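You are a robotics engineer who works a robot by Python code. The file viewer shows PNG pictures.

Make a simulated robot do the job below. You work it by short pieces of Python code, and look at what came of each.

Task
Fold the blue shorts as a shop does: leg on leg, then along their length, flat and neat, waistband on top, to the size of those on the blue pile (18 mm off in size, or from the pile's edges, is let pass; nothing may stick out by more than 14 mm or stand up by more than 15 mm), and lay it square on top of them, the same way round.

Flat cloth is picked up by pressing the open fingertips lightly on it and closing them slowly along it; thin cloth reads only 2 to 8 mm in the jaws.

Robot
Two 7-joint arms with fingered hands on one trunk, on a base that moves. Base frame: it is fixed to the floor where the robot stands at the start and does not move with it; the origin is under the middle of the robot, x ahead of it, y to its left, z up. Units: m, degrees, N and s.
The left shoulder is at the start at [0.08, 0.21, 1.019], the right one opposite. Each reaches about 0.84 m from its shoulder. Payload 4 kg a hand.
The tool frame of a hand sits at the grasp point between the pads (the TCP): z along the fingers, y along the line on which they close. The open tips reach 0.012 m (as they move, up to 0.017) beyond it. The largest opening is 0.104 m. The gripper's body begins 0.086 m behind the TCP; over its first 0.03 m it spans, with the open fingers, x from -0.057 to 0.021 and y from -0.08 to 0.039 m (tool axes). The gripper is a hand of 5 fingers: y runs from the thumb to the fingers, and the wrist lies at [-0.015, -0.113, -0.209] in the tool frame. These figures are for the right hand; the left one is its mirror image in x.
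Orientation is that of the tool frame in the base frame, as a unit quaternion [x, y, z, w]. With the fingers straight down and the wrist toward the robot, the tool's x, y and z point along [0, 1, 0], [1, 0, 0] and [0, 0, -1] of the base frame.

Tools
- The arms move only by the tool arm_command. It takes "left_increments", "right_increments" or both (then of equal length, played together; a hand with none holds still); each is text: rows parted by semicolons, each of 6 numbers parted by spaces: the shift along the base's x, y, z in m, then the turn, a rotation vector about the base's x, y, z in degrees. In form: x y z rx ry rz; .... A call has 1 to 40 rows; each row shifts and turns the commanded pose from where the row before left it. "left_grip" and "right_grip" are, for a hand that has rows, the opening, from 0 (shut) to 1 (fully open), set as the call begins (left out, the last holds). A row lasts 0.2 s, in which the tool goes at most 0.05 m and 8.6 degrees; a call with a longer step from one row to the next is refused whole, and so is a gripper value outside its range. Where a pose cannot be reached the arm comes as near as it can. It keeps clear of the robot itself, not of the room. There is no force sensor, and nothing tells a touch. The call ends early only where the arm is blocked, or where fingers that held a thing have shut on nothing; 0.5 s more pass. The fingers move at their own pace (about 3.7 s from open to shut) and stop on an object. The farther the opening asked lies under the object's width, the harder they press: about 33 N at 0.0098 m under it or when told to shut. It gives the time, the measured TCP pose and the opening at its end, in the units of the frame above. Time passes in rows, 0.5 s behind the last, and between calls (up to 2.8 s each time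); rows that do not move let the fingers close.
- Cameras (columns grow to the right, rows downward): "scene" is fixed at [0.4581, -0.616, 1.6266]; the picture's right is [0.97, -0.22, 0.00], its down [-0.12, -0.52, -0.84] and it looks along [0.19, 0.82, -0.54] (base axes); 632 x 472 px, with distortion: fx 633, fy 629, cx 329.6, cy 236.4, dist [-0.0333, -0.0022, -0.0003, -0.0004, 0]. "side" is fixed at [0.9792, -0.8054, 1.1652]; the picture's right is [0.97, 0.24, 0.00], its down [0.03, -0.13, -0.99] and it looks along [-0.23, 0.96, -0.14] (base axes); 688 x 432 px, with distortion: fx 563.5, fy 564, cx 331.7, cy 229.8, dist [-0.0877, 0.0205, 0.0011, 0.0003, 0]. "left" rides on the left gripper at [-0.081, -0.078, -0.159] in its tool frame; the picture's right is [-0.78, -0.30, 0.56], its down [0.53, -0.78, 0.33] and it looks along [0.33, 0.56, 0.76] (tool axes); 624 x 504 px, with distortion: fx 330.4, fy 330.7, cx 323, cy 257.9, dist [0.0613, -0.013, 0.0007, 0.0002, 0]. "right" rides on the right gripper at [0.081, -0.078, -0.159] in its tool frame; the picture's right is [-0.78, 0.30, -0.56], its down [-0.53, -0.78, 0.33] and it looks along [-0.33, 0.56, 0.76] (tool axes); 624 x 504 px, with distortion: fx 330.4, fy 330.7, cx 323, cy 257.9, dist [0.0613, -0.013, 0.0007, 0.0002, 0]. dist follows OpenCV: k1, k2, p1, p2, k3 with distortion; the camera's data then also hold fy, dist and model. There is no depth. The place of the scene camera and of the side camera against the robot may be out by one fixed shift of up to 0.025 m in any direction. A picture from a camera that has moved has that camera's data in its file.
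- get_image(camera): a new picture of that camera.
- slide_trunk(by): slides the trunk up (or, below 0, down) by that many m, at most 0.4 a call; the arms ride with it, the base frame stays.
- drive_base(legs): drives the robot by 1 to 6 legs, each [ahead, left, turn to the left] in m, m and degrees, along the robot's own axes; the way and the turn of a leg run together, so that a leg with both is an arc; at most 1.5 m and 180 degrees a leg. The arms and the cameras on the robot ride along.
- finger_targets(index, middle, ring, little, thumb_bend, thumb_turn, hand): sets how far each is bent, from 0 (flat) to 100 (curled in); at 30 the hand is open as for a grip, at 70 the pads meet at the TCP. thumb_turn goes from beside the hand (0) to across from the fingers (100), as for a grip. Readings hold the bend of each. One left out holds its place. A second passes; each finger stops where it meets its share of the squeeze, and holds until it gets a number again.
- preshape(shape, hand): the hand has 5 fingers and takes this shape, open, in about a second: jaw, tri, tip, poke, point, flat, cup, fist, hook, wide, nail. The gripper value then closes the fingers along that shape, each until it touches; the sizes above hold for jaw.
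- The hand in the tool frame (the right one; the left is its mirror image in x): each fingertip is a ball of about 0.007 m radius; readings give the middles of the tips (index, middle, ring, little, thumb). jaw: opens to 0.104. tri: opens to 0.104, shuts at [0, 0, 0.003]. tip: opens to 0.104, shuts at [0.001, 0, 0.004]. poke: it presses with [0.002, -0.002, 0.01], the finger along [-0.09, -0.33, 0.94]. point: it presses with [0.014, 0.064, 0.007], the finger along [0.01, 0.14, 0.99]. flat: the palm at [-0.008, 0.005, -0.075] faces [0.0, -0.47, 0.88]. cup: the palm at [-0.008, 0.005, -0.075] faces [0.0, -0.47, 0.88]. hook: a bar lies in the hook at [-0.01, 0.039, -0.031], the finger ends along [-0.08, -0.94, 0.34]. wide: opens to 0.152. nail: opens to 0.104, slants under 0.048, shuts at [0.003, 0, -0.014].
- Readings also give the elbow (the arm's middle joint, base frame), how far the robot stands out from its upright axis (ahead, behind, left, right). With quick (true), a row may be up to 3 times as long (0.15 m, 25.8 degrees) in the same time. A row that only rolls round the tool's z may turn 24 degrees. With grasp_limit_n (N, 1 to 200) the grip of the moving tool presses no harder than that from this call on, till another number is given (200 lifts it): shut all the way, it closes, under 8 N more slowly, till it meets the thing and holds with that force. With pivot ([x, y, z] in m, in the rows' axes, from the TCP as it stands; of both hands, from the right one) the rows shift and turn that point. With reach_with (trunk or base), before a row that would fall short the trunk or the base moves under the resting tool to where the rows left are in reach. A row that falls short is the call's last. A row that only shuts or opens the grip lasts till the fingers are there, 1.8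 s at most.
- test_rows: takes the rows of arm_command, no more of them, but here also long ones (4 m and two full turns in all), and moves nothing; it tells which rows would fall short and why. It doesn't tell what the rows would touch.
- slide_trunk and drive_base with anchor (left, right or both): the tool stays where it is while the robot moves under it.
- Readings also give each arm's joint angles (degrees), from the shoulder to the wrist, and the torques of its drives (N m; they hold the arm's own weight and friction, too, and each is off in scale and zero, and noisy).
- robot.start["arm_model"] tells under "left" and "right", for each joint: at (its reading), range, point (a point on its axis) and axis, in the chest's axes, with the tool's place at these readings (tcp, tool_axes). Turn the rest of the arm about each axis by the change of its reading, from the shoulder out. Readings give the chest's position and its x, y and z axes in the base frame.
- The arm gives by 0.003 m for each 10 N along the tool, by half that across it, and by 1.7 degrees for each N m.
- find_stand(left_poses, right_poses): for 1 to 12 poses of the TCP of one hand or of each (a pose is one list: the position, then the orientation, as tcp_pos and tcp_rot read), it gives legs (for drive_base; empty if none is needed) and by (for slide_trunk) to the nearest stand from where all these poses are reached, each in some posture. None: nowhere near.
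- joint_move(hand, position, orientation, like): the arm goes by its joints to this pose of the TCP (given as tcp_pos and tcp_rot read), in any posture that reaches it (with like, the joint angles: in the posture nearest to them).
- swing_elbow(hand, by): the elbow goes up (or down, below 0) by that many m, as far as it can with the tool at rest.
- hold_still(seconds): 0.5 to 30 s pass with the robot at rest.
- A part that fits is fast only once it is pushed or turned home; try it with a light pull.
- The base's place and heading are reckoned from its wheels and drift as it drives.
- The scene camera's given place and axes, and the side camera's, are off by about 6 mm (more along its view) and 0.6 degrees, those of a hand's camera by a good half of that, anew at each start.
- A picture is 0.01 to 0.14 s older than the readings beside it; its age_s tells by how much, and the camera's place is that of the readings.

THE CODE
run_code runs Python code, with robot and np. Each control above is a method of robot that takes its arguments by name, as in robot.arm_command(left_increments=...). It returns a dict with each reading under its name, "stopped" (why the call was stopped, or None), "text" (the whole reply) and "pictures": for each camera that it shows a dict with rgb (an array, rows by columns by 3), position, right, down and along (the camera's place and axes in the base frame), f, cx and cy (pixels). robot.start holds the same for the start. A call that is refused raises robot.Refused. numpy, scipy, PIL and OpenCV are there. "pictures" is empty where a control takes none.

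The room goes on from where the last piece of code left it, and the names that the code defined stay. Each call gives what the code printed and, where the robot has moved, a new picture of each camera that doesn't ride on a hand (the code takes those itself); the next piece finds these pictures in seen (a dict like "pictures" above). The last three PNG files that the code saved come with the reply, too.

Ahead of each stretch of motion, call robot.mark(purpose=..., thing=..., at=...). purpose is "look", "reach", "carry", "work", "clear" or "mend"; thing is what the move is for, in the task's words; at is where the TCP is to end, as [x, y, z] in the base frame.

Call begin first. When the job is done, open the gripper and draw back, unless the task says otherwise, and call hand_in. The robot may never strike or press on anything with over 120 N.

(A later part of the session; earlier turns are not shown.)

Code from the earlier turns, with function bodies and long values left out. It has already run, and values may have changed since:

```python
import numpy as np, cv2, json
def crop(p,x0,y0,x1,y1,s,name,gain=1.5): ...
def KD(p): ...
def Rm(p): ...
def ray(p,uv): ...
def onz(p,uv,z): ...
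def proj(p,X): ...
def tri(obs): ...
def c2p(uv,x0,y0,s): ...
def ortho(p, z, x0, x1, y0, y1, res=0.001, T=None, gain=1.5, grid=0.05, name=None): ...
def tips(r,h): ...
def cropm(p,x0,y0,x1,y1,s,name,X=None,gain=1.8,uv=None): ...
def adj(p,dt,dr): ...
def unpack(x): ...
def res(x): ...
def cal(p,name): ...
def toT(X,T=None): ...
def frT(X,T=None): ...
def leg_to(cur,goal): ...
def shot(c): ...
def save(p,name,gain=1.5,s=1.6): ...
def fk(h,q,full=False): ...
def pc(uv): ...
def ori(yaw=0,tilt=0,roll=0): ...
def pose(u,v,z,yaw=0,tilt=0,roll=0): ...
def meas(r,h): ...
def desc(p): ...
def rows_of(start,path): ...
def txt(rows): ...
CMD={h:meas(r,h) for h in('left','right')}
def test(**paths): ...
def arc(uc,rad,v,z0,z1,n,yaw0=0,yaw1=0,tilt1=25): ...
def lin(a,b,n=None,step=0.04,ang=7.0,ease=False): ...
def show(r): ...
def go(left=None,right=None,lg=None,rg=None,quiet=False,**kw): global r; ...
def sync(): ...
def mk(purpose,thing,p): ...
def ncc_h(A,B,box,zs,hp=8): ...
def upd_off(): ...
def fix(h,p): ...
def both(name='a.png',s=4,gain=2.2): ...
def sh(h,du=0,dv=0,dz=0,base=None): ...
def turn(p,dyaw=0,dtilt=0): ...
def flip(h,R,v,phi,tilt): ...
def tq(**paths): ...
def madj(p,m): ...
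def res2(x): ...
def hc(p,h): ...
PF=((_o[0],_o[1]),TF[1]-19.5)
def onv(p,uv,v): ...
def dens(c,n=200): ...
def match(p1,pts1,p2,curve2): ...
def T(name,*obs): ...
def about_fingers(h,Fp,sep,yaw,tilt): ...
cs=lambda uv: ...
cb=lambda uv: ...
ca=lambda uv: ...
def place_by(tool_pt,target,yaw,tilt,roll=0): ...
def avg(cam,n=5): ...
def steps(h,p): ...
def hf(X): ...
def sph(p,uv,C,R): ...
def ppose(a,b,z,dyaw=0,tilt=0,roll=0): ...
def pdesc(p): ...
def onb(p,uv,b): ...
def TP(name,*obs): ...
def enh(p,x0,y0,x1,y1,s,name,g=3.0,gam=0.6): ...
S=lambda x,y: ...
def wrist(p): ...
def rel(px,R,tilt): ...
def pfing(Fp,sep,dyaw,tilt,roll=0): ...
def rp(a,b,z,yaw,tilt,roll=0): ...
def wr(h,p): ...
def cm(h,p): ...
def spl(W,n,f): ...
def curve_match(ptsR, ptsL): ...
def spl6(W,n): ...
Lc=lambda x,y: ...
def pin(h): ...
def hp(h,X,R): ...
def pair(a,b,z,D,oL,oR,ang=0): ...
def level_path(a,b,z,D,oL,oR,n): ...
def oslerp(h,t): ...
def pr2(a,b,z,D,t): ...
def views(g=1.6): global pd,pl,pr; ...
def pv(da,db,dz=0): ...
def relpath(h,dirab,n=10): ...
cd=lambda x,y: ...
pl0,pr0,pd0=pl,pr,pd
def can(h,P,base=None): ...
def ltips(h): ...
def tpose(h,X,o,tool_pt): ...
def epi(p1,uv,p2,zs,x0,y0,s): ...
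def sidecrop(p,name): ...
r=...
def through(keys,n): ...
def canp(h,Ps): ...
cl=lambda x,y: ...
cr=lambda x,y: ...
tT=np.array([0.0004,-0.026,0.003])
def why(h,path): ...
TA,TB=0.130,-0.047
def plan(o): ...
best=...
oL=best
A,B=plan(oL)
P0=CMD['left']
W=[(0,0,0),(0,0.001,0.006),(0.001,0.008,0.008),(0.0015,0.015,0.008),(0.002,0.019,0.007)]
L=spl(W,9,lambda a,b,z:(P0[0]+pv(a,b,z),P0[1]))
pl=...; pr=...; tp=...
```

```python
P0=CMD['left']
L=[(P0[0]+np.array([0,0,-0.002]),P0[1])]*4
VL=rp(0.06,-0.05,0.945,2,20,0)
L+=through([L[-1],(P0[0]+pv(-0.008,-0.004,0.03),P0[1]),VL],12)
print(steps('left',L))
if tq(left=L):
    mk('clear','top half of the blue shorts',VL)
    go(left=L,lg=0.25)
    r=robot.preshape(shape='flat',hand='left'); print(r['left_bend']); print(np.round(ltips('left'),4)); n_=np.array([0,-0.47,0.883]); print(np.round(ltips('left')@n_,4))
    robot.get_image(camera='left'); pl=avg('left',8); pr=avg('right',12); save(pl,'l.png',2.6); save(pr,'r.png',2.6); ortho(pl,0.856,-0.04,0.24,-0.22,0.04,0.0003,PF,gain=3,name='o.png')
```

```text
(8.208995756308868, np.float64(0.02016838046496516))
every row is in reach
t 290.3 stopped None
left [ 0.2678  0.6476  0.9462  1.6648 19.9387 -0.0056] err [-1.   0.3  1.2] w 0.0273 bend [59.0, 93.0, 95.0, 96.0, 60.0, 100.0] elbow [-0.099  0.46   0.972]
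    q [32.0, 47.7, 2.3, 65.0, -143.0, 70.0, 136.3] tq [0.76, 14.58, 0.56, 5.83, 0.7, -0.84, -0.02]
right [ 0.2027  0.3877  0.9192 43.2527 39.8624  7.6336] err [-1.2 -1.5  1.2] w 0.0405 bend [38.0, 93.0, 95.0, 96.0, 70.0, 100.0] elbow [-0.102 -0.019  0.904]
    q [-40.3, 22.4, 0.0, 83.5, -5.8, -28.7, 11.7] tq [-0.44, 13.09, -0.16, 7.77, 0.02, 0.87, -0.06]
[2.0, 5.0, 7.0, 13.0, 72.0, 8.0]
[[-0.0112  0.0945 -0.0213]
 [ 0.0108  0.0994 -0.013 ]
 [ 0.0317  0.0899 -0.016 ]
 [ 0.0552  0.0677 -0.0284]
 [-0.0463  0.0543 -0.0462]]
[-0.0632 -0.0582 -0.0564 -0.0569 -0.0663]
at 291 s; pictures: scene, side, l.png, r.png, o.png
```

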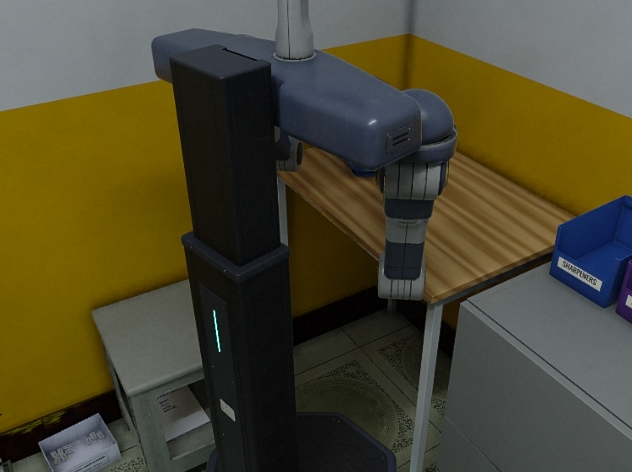

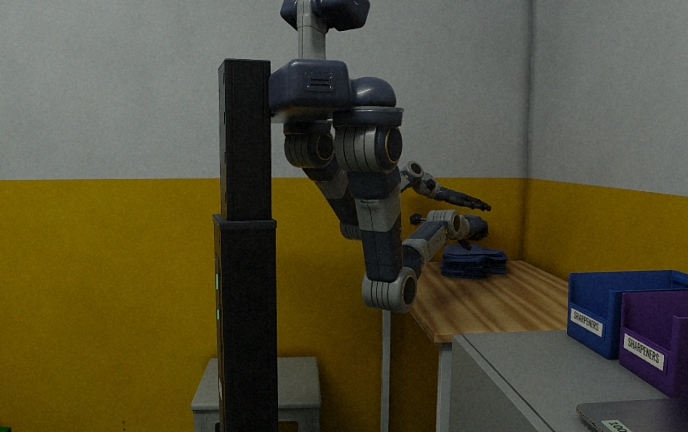

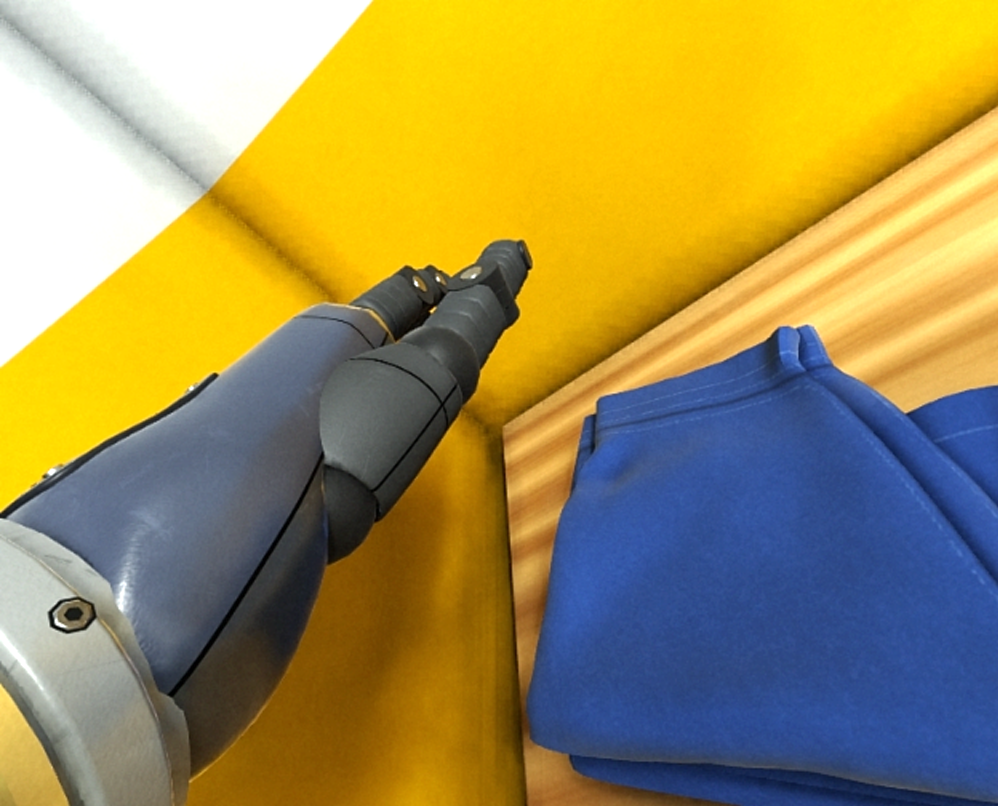

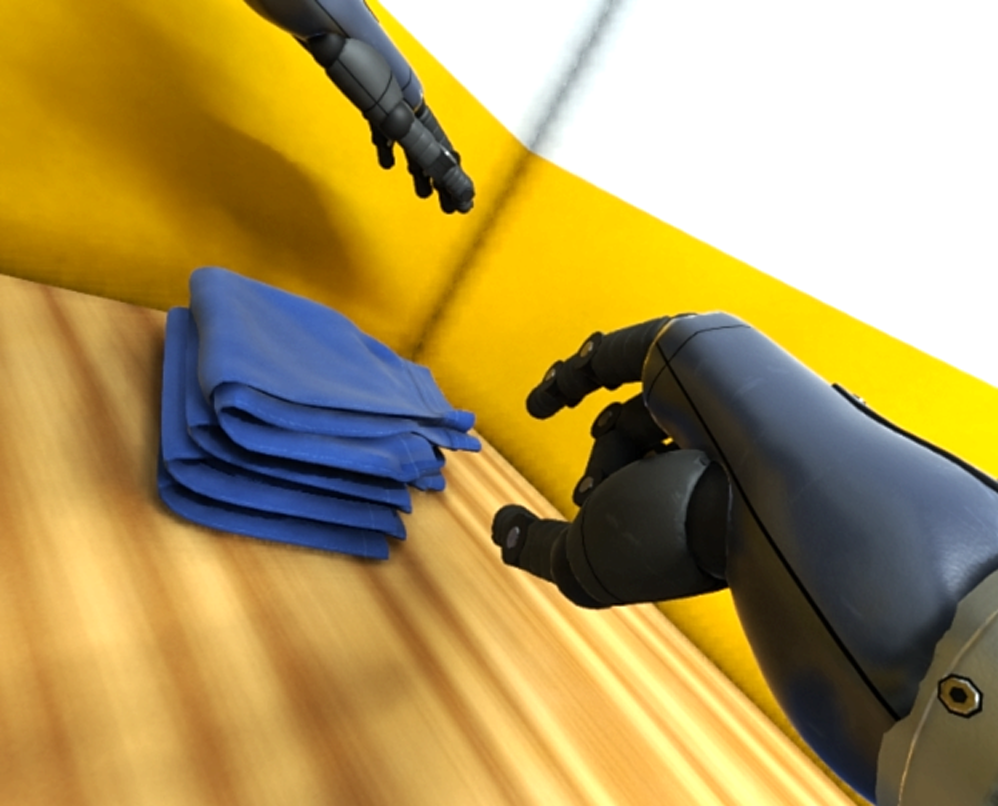

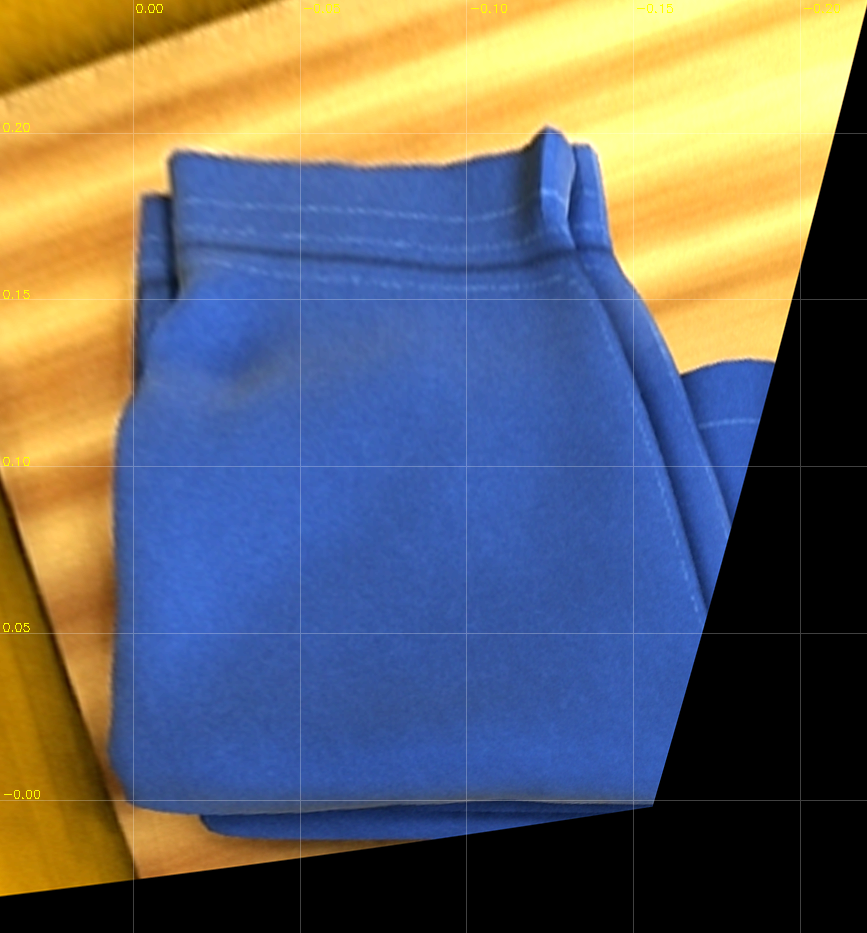

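```python
r=robot.finger_targets(index=6,middle=6,ring=7,little=13,hand='left'); print(r['left_bend']); lt=ltips('left'); print(np.round(lt,4),np.round(lt@n_,4))
upd_off()
padT=(lt[1]+lt[2])/2-0.015*np.array([0,0.883,0.47])+0.007*n_
print(padT,padT@n_)
oF=(4,31,0)
def fp(a,b,z,o=None): return tpose('left',(a,b,z),o or oF,padT)
La=fp(0.118,-0.012,0.895); Lb=fp(0.118,-0.012,0.856)
L=lin(CMD['left'],La,8,ease=True)+lin(La,Lb,6,ease=True)
VR=rp(0.075,-0.365,0.925,45,40,6); Rr=lin(CMD['right'],VR,8,ease=True)+[VR]*6
print(steps('left',L),np.round(wr('left',Lb),3),np.round(cm('left',Lb),3),np.round([toT(Lb[0]+Lb[1].apply(x),PF) for x in lt],3),np.round([toT(Lb[0]+Lb[1].apply(x)) for x in lt],3))
ok=tq(left=L,right=Rr)
```

```text
[2.0, 6.0, 7.0, 13.0, 33.0, 5.0]
[[-0.0096  0.0931 -0.0219]
 [ 0.0113  0.0979 -0.012 ]
 [ 0.0317  0.0899 -0.016 ]
 [ 0.0516  0.0679 -0.0283]
 [-0.0401  0.0562 -0.0464]] [-0.0631 -0.0566 -0.0564 -0.0569 -0.0674]
[ 0.0215  0.0774 -0.0149] -0.04949087700000002
(1.6941548618032078, np.float64(0.01600441817329944)) [0.075 0.639 0.922] [0.138 0.547 0.898] [[ 0.141 -0.036  0.868]
 [ 0.141 -0.013  0.862]
 [ 0.124  0.002  0.861]
 [ 0.093  0.01   0.861]
 [ 0.112 -0.082  0.87 ]] [[0.349 0.634 0.868]
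 [0.357 0.655 0.862]
 [0.347 0.675 0.861]
 [0.32  0.693 0.861]
 [0.307 0.6   0.87 ]]
every row is in reach
at 292 s; pictures: scene, side
```

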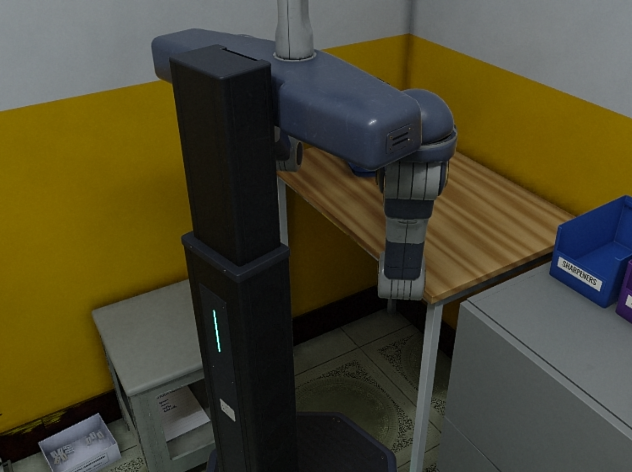

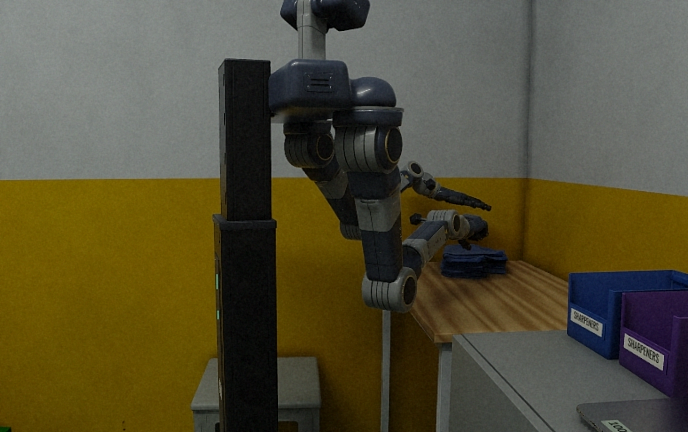

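```python
Lb=fp(0.118,-0.012,0.851)
L=lin(CMD['left'],La,8,ease=True)+lin(La,Lb,7,ease=True); Rr=lin(CMD['right'],VR,8,ease=True)+[VR]*7
mk('work','centre fold of the blue shorts (press flat)',Lb)
go(left=L,right=Rr); robot.get_image(camera='right')
print(np.round([toT(x,PF) for x in tips(r,'left')],4))
pr=avg('right',12); save(pr,'r.png',2.6); pd=avg('side',12); enh(pd,410,225,520,285,9,'d.png',3.2,0.75)
```

```text
t 295.7 stopped None
left [ 0.2786  0.6386  0.7999  3.8675 30.7693  0.0749] err [-1.8  0.2  3.5] w 0.0389 bend [2.0, 6.0, 7.0, 13.0, 33.0, 6.0] elbow [-0.131  0.417  0.931]
    q [29.6, 34.8, 7.2, 50.1, -120.3, 45.0, 105.3] tq [0.41, 10.68, 0.04, 5.7, 0.37, -0.24, 0.01]
right [ 0.1761  0.344   0.9261 45.0446 39.7615  5.5616] err [-1.7 -1.4  1.1] w 0.0405 bend [38.0, 93.0, 95.0, 96.0, 70.0, 100.0] elbow [-0.126 -0.054  0.893]
    q [-38.4, 14.1, -1.2, 95.7, -3.5, -32.8, 8.0] tq [-0.07, 11.05, -0.35, 7.67, -0.01, 0.89, -0.03]
[[ 0.1391 -0.0365  0.8663]
 [ 0.1392 -0.0137  0.8603]
 [ 0.1229  0.0015  0.8597]
 [ 0.0919  0.0097  0.859 ]
 [ 0.1106 -0.0821  0.8685]]
at 296 s; pictures: scene, side, r.png, d.png
```

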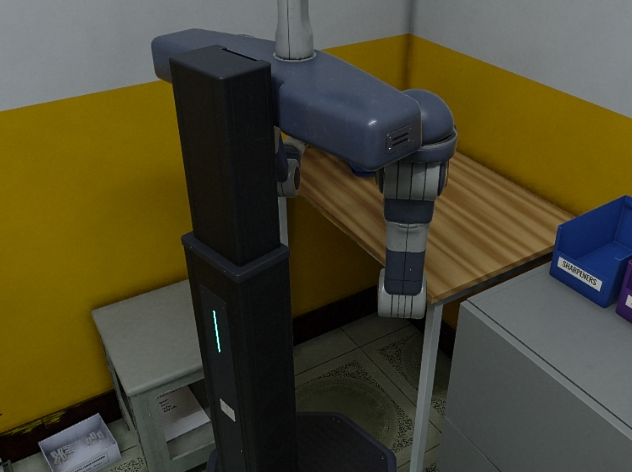

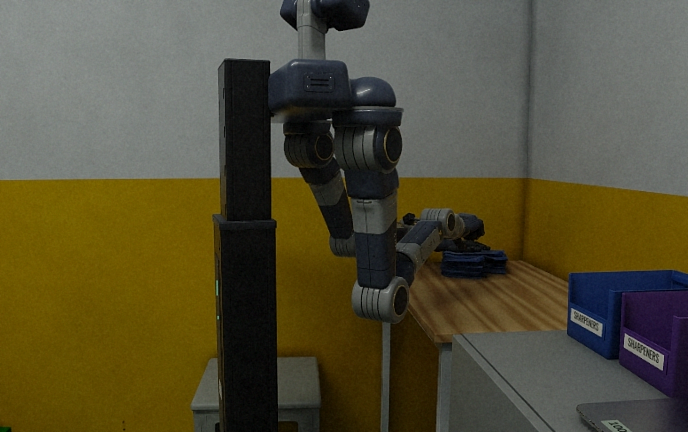

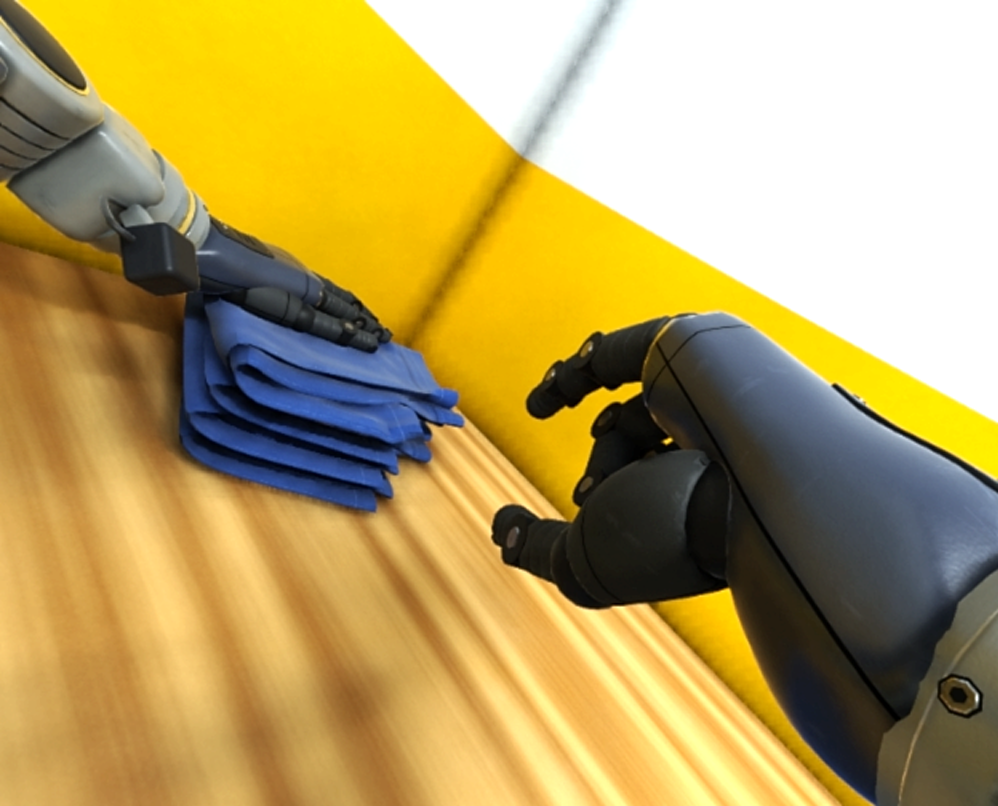

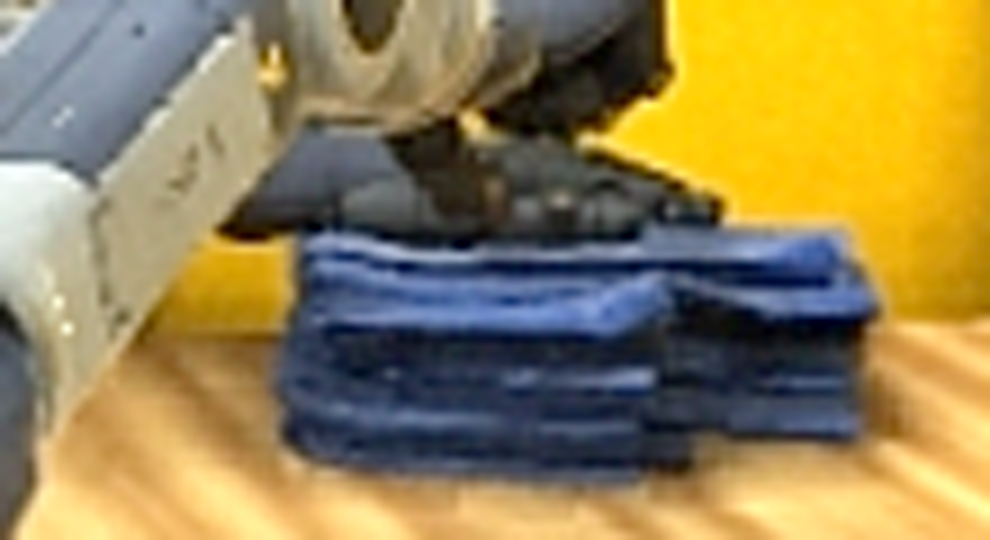

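```python
Lc=fp(0.118,-0.012,0.8465,(4,29,0))
L=lin(CMD['left'],Lc,3)+[Lc]*2
go(left=L); print(np.round([toT(x,PF) for x in tips(r,'left')],4))
Ld=fp(0.118,-0.012,0.875,(4,27,0)); Le=fp(0.06,-0.02,0.905,(4,24,0))
L=through([Lc,Ld,Le],8)
go(left=L); robot.get_image(camera='right')
pr=avg('right',16); enh(pr,100,150,310,330,5,'r.png',3.2,0.75); pd=avg('side',16); enh(pd,436,236,512,280,13,'d.png',3.4,0.75); pl=avg('left',6); save(pl,'l.png',2.6)
```

```text
t 296.7 stopped None
left [ 0.2774  0.6387  0.7981  3.87   29.0665  0.0717] err [-1.3  0.5  4.1] w 0.0387 bend [2.0, 5.0, 7.0, 13.0, 33.0, 6.0] elbow [-0.131  0.419  0.932]
    q [29.8, 35.2, 6.4, 50.2, -122.8, 45.4, 107.8] tq [0.56, 10.69, 0.08, 5.09, 0.36, -0.25, -0.09]
right [ 0.176   0.344   0.9263 45.0446 39.7615  5.5616] err [-1.8 -1.4  1.3] w 0.0405 bend [38.0, 93.0, 95.0, 96.0, 70.0, 100.0] elbow [-0.126 -0.053  0.893]
    q [-38.4, 14.1, -1.2, 95.7, -3.5, -32.8, 8.0] tq [-0.13, 10.6, -0.61, 7.56, 0.02, 0.87, -0.03]
[[ 0.141  -0.0357  0.8627]
 [ 0.1402 -0.0135  0.8566]
 [ 0.1233  0.0018  0.8558]
 [ 0.0923  0.0101  0.8559]
 [ 0.1113 -0.0816  0.8659]]
t 298.9 stopped None
left [ 0.2155  0.6498  0.8596  4.0515 24.1718  0.1557] err [-1.6  0.   1.7] w 0.0385 bend [5.0, 6.0, 7.0, 13.0, 33.0, 6.0] elbow [-0.152  0.42   0.924]
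    q [35.9, 32.0, 4.5, 70.1, -134.6, 61.9, 124.0] tq [0.31, 12.49, 0.2, 6.11, 0.78, -0.64, 0.07]
right [ 0.1765  0.3442  0.926  45.0788 39.7248  5.5434] err [-1.4 -1.2  1. ] w 0.0405 bend [38.0, 93.0, 95.0, 96.0, 70.0, 100.0] elbow [-0.126 -0.054  0.893]
    q [-38.4, 14.1, -1.2, 95.7, -3.4, -32.9, 7.9] tq [-0.32, 11.65, -0.12, 7.64, -0.04, 0.84, -0.07]
at 299 s; pictures: scene, side, r.png, d.png, l.png
```

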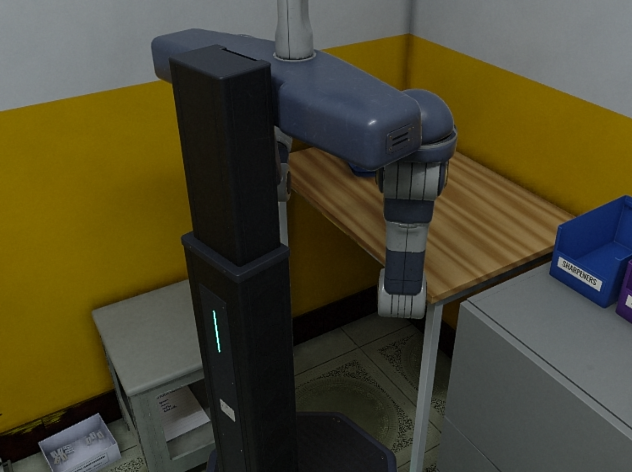

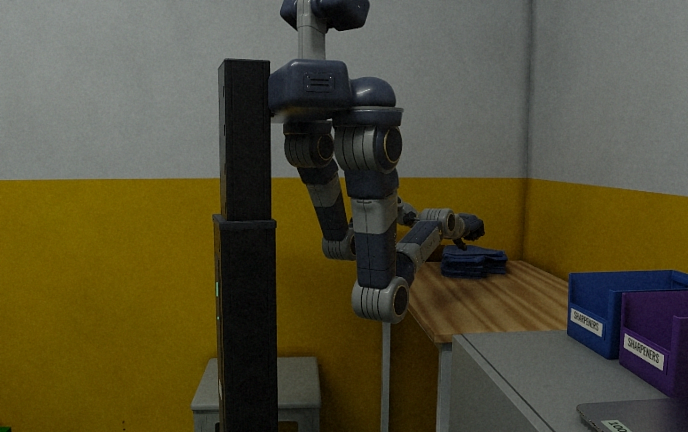

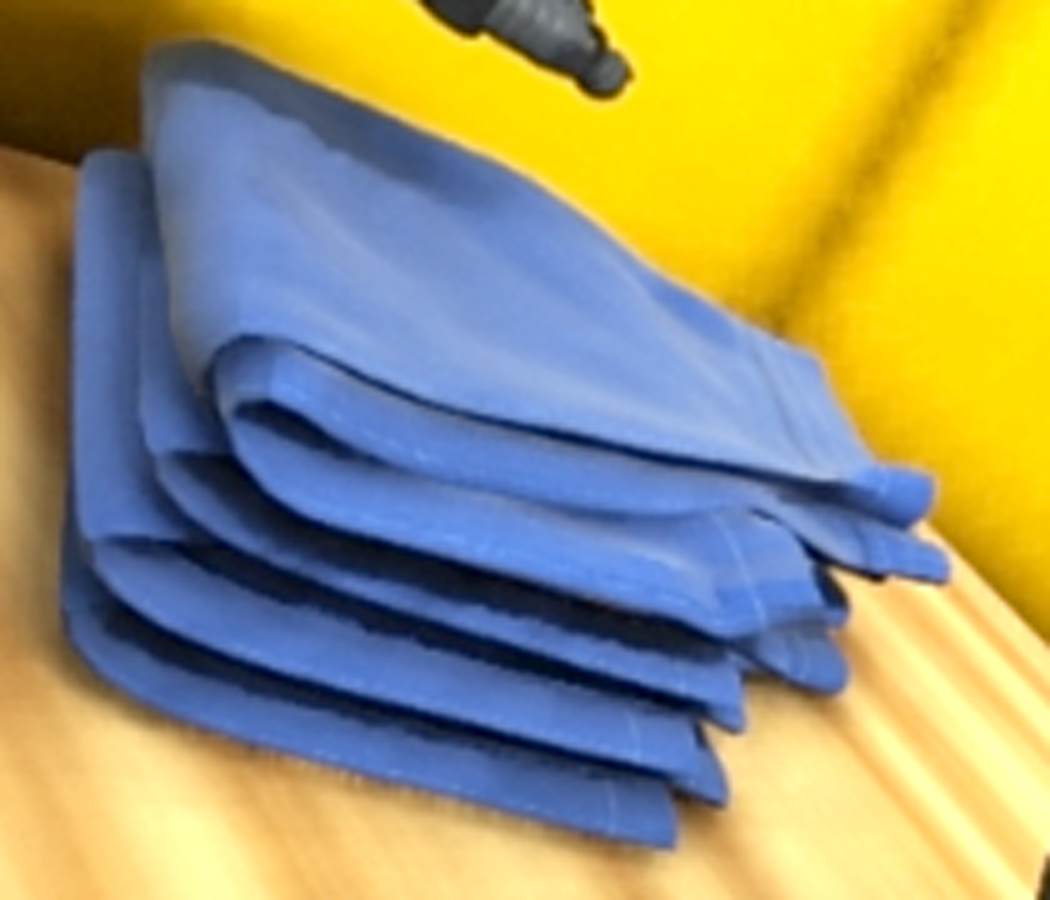

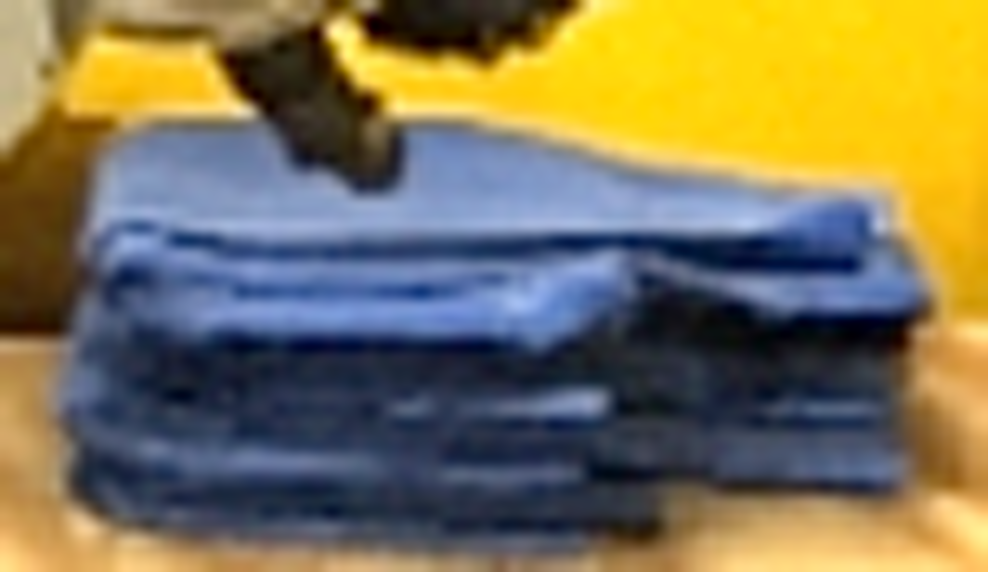

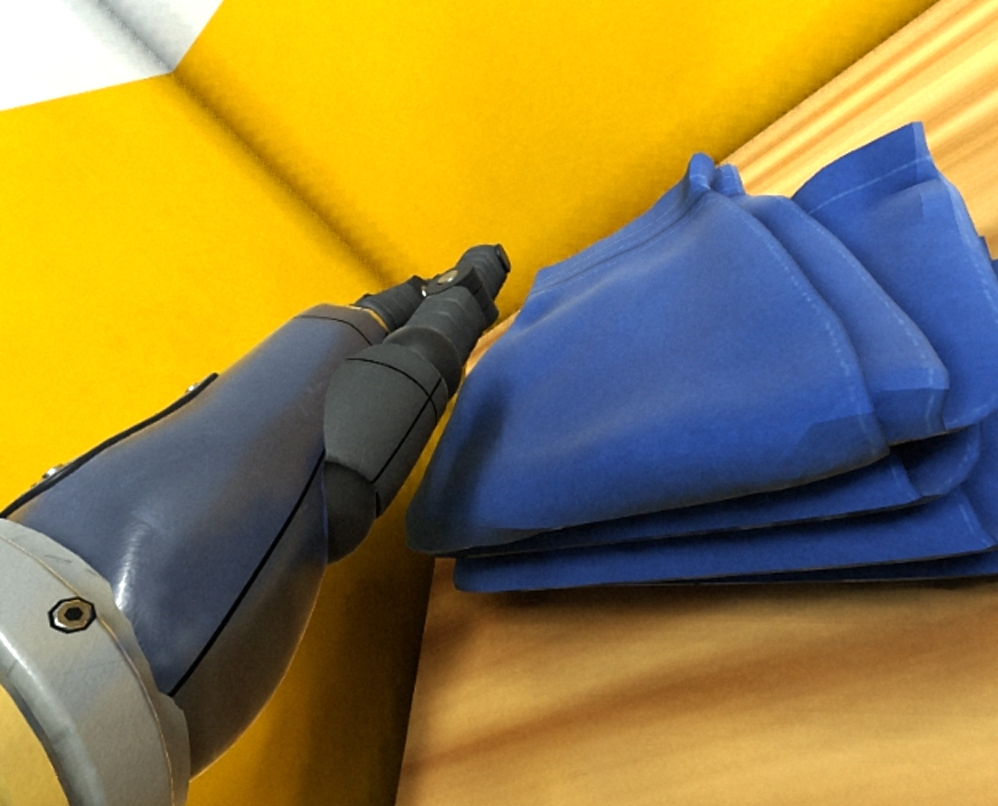

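```python
from scipy.ndimage import map_coordinates
def blueness(p):
    im=p['rgb'].astype(float); return im[...,2]-0.5*(im[...,0]+im[...,1])
def sil(p,a_list,b,off=(0,0),z0=0.895,z1=0.848):
    Bn=blueness(p); out=[]
    for a in a_list:
        zs=np.arange(z0,z1,-0.0003); uv=np.array([np.array(proj(p,frT([a,b,z],PF))).ravel() for z in zs])-np.array(off)
        v=map_coordinates(Bn,[uv[:,1],uv[:,0]],order=1)
        hi=np.max(v); i_hi=np.argmax(v>hi*0.8) ; lo=np.min(v[:max(i_hi,1)])
        i=np.argmax(v>(hi+lo)/2); out.append(zs[i])
    return np.array(out)
A_=np.arange(0.005,0.195,0.015)
print(np.round(A_,3)); print('side ',np.round((sil(pd,A_,-0.01,(3.3,2.4))-0.843)*1000)); print('right',np.round((sil(pr,A_,-0.01)-0.843)*1000)); print('side0',np.round((sil(pd0,A_,-0.008,(3.3,2.4))-0.843)*1000)); print('right0',np.round((sil(pr0,A_,-0.008)-0.843)*1000))
cl=lambda x,y:(pl,pc((x,y))); cr=lambda x,y:(pr,c2p((x,y),100,150,5))
TP('crest',cl(700,154),cr(930,476)); TP('inner',cl(733,166),cr(948,565)); TP('hem',cl(919,123),cr(822,605)); TP('FO outer top',cl(868,400),cr(250,335)); TP('FO outer',cl(888,448),cr(212,372)); TP('FO inner top',cl(947,378),cr(272,398)); TP('FO inner',cl(942,430),cr(235,408)); TP('WC',cl(541,271),cr(818,355))
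```

```text
[0.005 0.02  0.035 0.05  0.065 0.08  0.095 0.11  0.125 0.14  0.155 0.17  0.185]
side  [52. 52. 21. 17. 52. 52. 52. 52. 18. 16. 15. 13. 13.]
right [27. 26. 27. 27. 27. 28. 27. 24. 20. 18. 16. 15. 14.]
side0 [27. 28. 26. 27. 31. 33. 33. 32. 30. 27. 24. 24. 24.]
right0 [33. 32. 30. 30. 33. 34. 34. 32. 30. 27. 26. 25. 24.]
crest [ 0.1775 -0.1324  0.8755] [0.0007 0.0007]
inner [ 0.1943 -0.1386  0.8555] [0.0009 0.0009]
hem [ 0.1246 -0.2041  0.8647] [0.0001 0.0001]
FO outer top [ 0.0074 -0.1788  0.8686] [0.0006 0.0006]
FO outer [ 0.0037 -0.1786  0.858 ] [0.0009 0.0009]
FO inner top [ 0.0121 -0.1923  0.8644] [0.0007 0.0007]
FO inner [ 0.0072 -0.1883  0.857 ] [0.0012 0.0012]
WC [ 0.192  -0.0177  0.8587] [0.0008 0.0008]
at 299 s; pictures: none, as the robot has not moved
```

```python
lt=ltips('left'); print(np.round(lt@n_,4)); midT=lt[1].copy(); upd_off()
def mp(a,b,z,o): return tpose('left',(a,b,z),o,midT)
def presses(pts,hold=4,up=0.882,n_dn=4):
    path=[];cur=CMD['left']
    for (a,b,z,o,da,db) in pts:
        U=mp(a-da,b-db,up,o); Dn=mp(a,b,z,o)
        path+=lin(cur,U,step=0.025)+lin(U,Dn,n_dn,ease=True)+[Dn]*hold
        cur=mp(a,b,up,o); path+=lin(Dn,cur,2)
    return path
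o1=(2,22,0)
L=presses([(0.090,-0.013,0.8535,o1,0,0),(0.052,-0.012,0.8535,o1,0,0)])
print(len(L),steps('left',L),np.round(wr('left',L[-1]),3))
if tq(left=L):
    mk('work','centre fold of the blue shorts (press flat)',L[-3])
    go(left=L[:-2]); print(np.round([toT(x,PF) for x in tips(r,'left')],4))
    L2=L[-2:]+lin(L[-1],mp(0.02,-0.014,0.895,o1),3); go(left=L2); robot.get_image(camera='right')
    pr=avg('right',12); print(np.round(A_,3)); print('right',np.round((sil(pr,A_,-0.01,z0=0.885)-0.843)*1000)); enh(pr,100,150,310,330,5,'r.png',3.2,0.75)
```

```text
[-0.0584 -0.0569 -0.0562 -0.0569 -0.0674]
24 (1.4141831030226475, np.float64(0.019006577808748138)) [0.006 0.68  0.984]
every row is in reach
t 303.3 stopped None
left [ 0.1875  0.6723  0.8086  1.9725 22.7477  0.1849] err [-2.   1.   4.8] w 0.0385 bend [5.0, 4.0, 6.0, 13.0, 33.0, 6.0] elbow [-0.158  0.426  0.925]
    q [39.4, 32.1, 7.2, 60.9, -130.2, 62.4, 111.3] tq [-0.29, 9.08, -0.44, 4.61, 0.25, 0.2, -0.06]
right [ 0.1761  0.3441  0.9262 45.0446 39.7615  5.5616] err [-1.8 -1.3  1.2] w 0.0405 bend [38.0, 93.0, 95.0, 96.0, 70.0, 100.0] elbow [-0.126 -0.054  0.894]
    q [-38.4, 14.1, -1.1, 95.6, -3.4, -32.7, 7.9] tq [-0.12, 10.95, -0.61, 7.89, 0.04, 0.91, -0.05]
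[[ 0.051  -0.035   0.86  ]
 [ 0.0524 -0.0103  0.8598]
 [ 0.0349  0.0046  0.8597]
 [ 0.0042  0.0132  0.8611]
 [ 0.0213 -0.0787  0.873 ]]
t 304.8 stopped None
left [ 0.1566  0.6801  0.8469  1.7107 21.8708  0.0578] err [-2.1  0.   1.6] w 0.0385 bend [6.0, 6.0, 7.0, 13.0, 33.0, 6.0] elbow [-0.166  0.431  0.924]
    q [43.0, 32.0, 7.0, 69.0, -132.1, 71.0, 115.8] tq [0.66, 12.06, 0.09, 6.56, 0.93, -0.45, 0.07]
right [ 0.1762  0.3442  0.9261 45.0788 39.7248  5.5434] err [-1.7 -1.2  1.1] w 0.0405 bend [38.0, 93.0, 95.0, 96.0, 70.0, 100.0] elbow [-0.126 -0.054  0.893]
    q [-38.4, 14.1, -1.2, 95.6, -3.4, -32.7, 7.9] tq [-0.24, 11.23, -0.46, 7.5, 0.02, 0.9, -0.07]
[0.005 0.02  0.035 0.05  0.065 0.08  0.095 0.11  0.125 0.14  0.155 0.17  0.185]
right [24. 25. 25. 25. 26. 27. 26. 25. 21. 18. 17. 14. 14.]
at 305 s; pictures: scene, side, r.png
```

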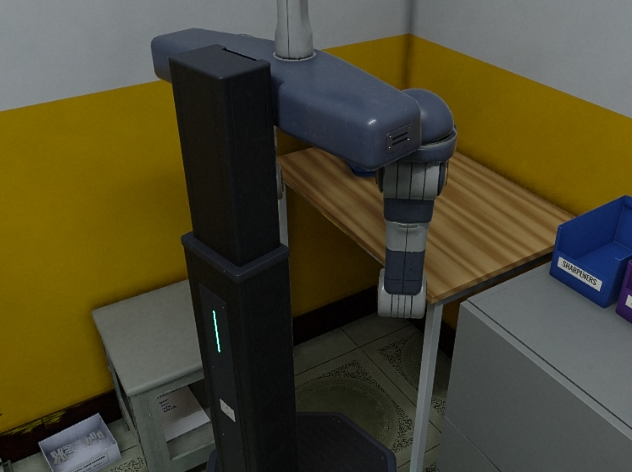

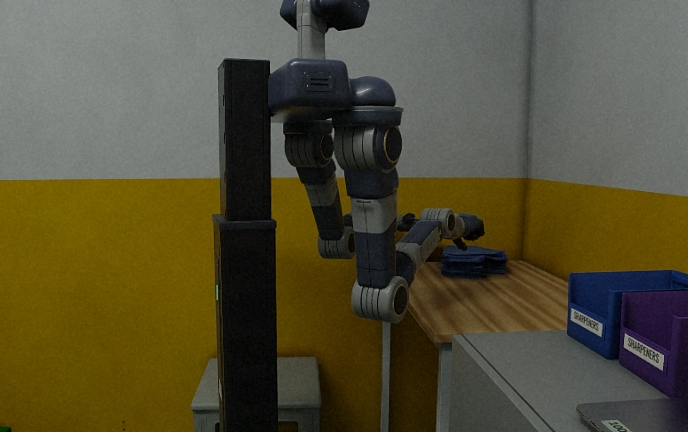

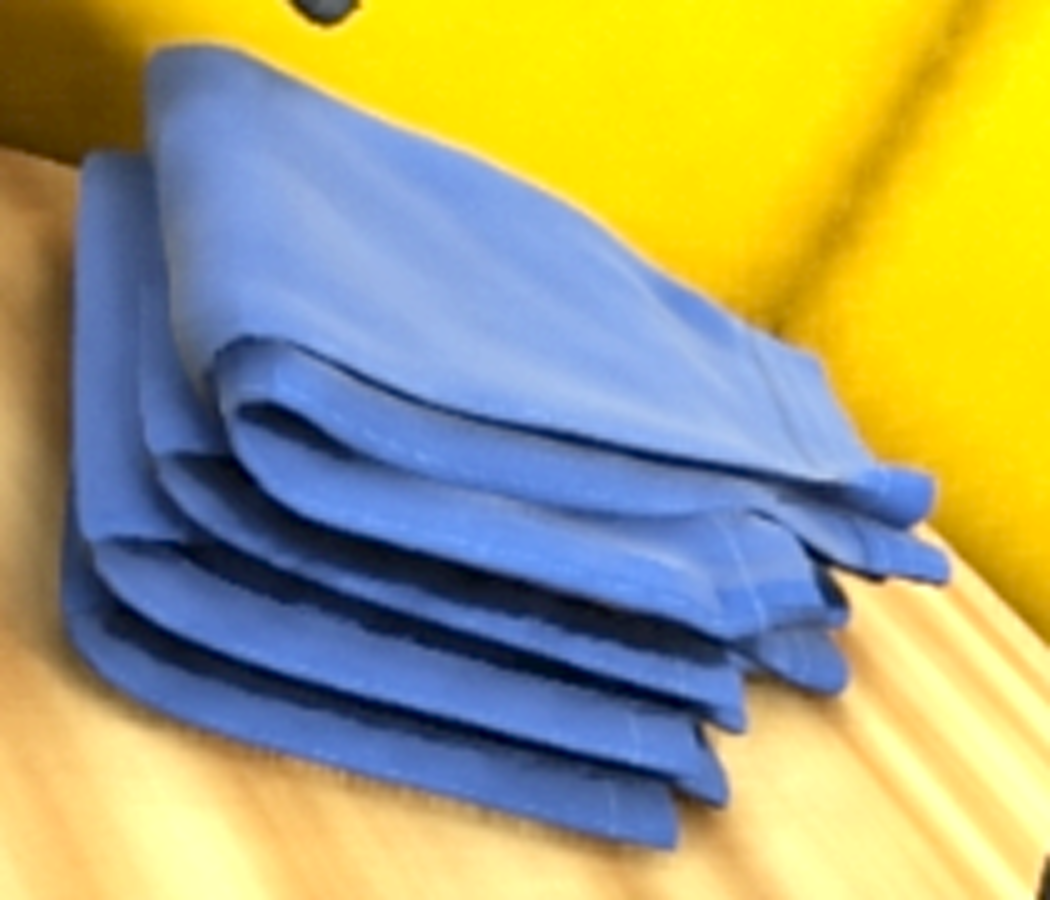

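```python
o2=(-6,27,0)
L=presses([(0.016,-0.020,0.8540,(0,25,0),0,0),(0.021,-0.082,0.8540,o2,0,0),(0.024,-0.150,0.8540,o2,0,0)],hold=3)
print(len(L),steps('left',L)); print([np.round(wr('left',L[i]),3) for i in (6,15,-3)])
if tq(left=L):
    mk('work','fold of the blue shorts (press flat)',L[-3])
    go(left=L[:-2]); print(np.round([toT(x,PF) for x in tips(r,'left')],4))
    L2=L[-2:]+lin(L[-1],mp(0.085,-0.172,0.90,(0,22,0)),5,ease=True); go(left=L2); robot.get_image(camera='right')
    pr=avg('right',12); print('right',np.round((sil(pr,A_,-0.01,z0=0.885)-0.843)*1000)); enh(pr,100,150,310,330,5,'r.png',3.2,0.75); pl=avg('left',6); save(pl,'l.png',2.6); pd=avg('side',16); enh(pd,436,236,512,280,13,'d.png',3.4,0.75)
```

```text
34 (3.6054384108417694, np.float64(0.022688714766988933))
[array([-0.036,  0.694,  0.942]), array([-0.053,  0.663,  0.938]), array([-0.073,  0.598,  0.932])]
every row is in reach
t 311.3 stopped None
left [ 0.1187  0.5621  0.8026 -6.0866 27.929   0.1522] err [-1.7 -0.1  5.7] w 0.0385 bend [5.0, 5.0, 4.0, 13.0, 33.0, 5.0] elbow [-0.228  0.34   0.89 ]
    q [41.2, 10.0, 6.5, 84.8, -119.8, 70.3, 105.1] tq [0.35, 4.72, 0.01, 3.92, -0.04, -0.05, 0.01]
right [ 0.1761  0.3438  0.9265 45.0446 39.7615  5.5616] err [-1.7 -1.6  1.5] w 0.0405 bend [38.0, 93.0, 95.0, 96.0, 70.0, 100.0] elbow [-0.126 -0.053  0.894]
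    q [-38.3, 14.2, -1.2, 95.5, -3.3, -32.7, 7.8] tq [-0.36, 11.11, -0.84, 8.1, 0.0, 0.87, -0.04]
[[ 0.0193 -0.1748  0.8608]
 [ 0.0238 -0.1502  0.8602]
 [ 0.0111 -0.1333  0.8647]
 [-0.0197 -0.1195  0.8595]
 [-0.0166 -0.2131  0.8698]]
t 313.7 stopped None
left [ 0.1652  0.5127  0.8512 -0.2249 21.9213  0.1743] err [-1.6  0.3  0.9] w 0.0383 bend [6.0, 6.0, 7.0, 13.0, 33.0, 6.0] elbow [-0.224  0.338  0.89 ]
    q [31.0, 10.1, -0.4, 98.3, -139.7, 64.2, 134.1] tq [0.46, 6.91, 0.32, 6.17, 0.83, -0.96, -0.02]
right [ 0.1764  0.344   0.9264 45.0788 39.7248  5.5434] err [-1.4 -1.4  1.4] w 0.0405 bend [38.0, 93.0, 95.0, 96.0, 70.0, 100.0] elbow [-0.126 -0.053  0.894]
    q [-38.4, 14.2, -1.2, 95.6, -3.4, -32.8, 7.9] tq [-0.29, 10.62, -0.55, 7.24, 0.01, 0.82, -0.11]
right [42. 42. 42. 36. 42. 42. 30. 42. 41. 33. 25. 15. 14.]
at 314 s; pictures: scene, side, r.png, l.png, d.png
```

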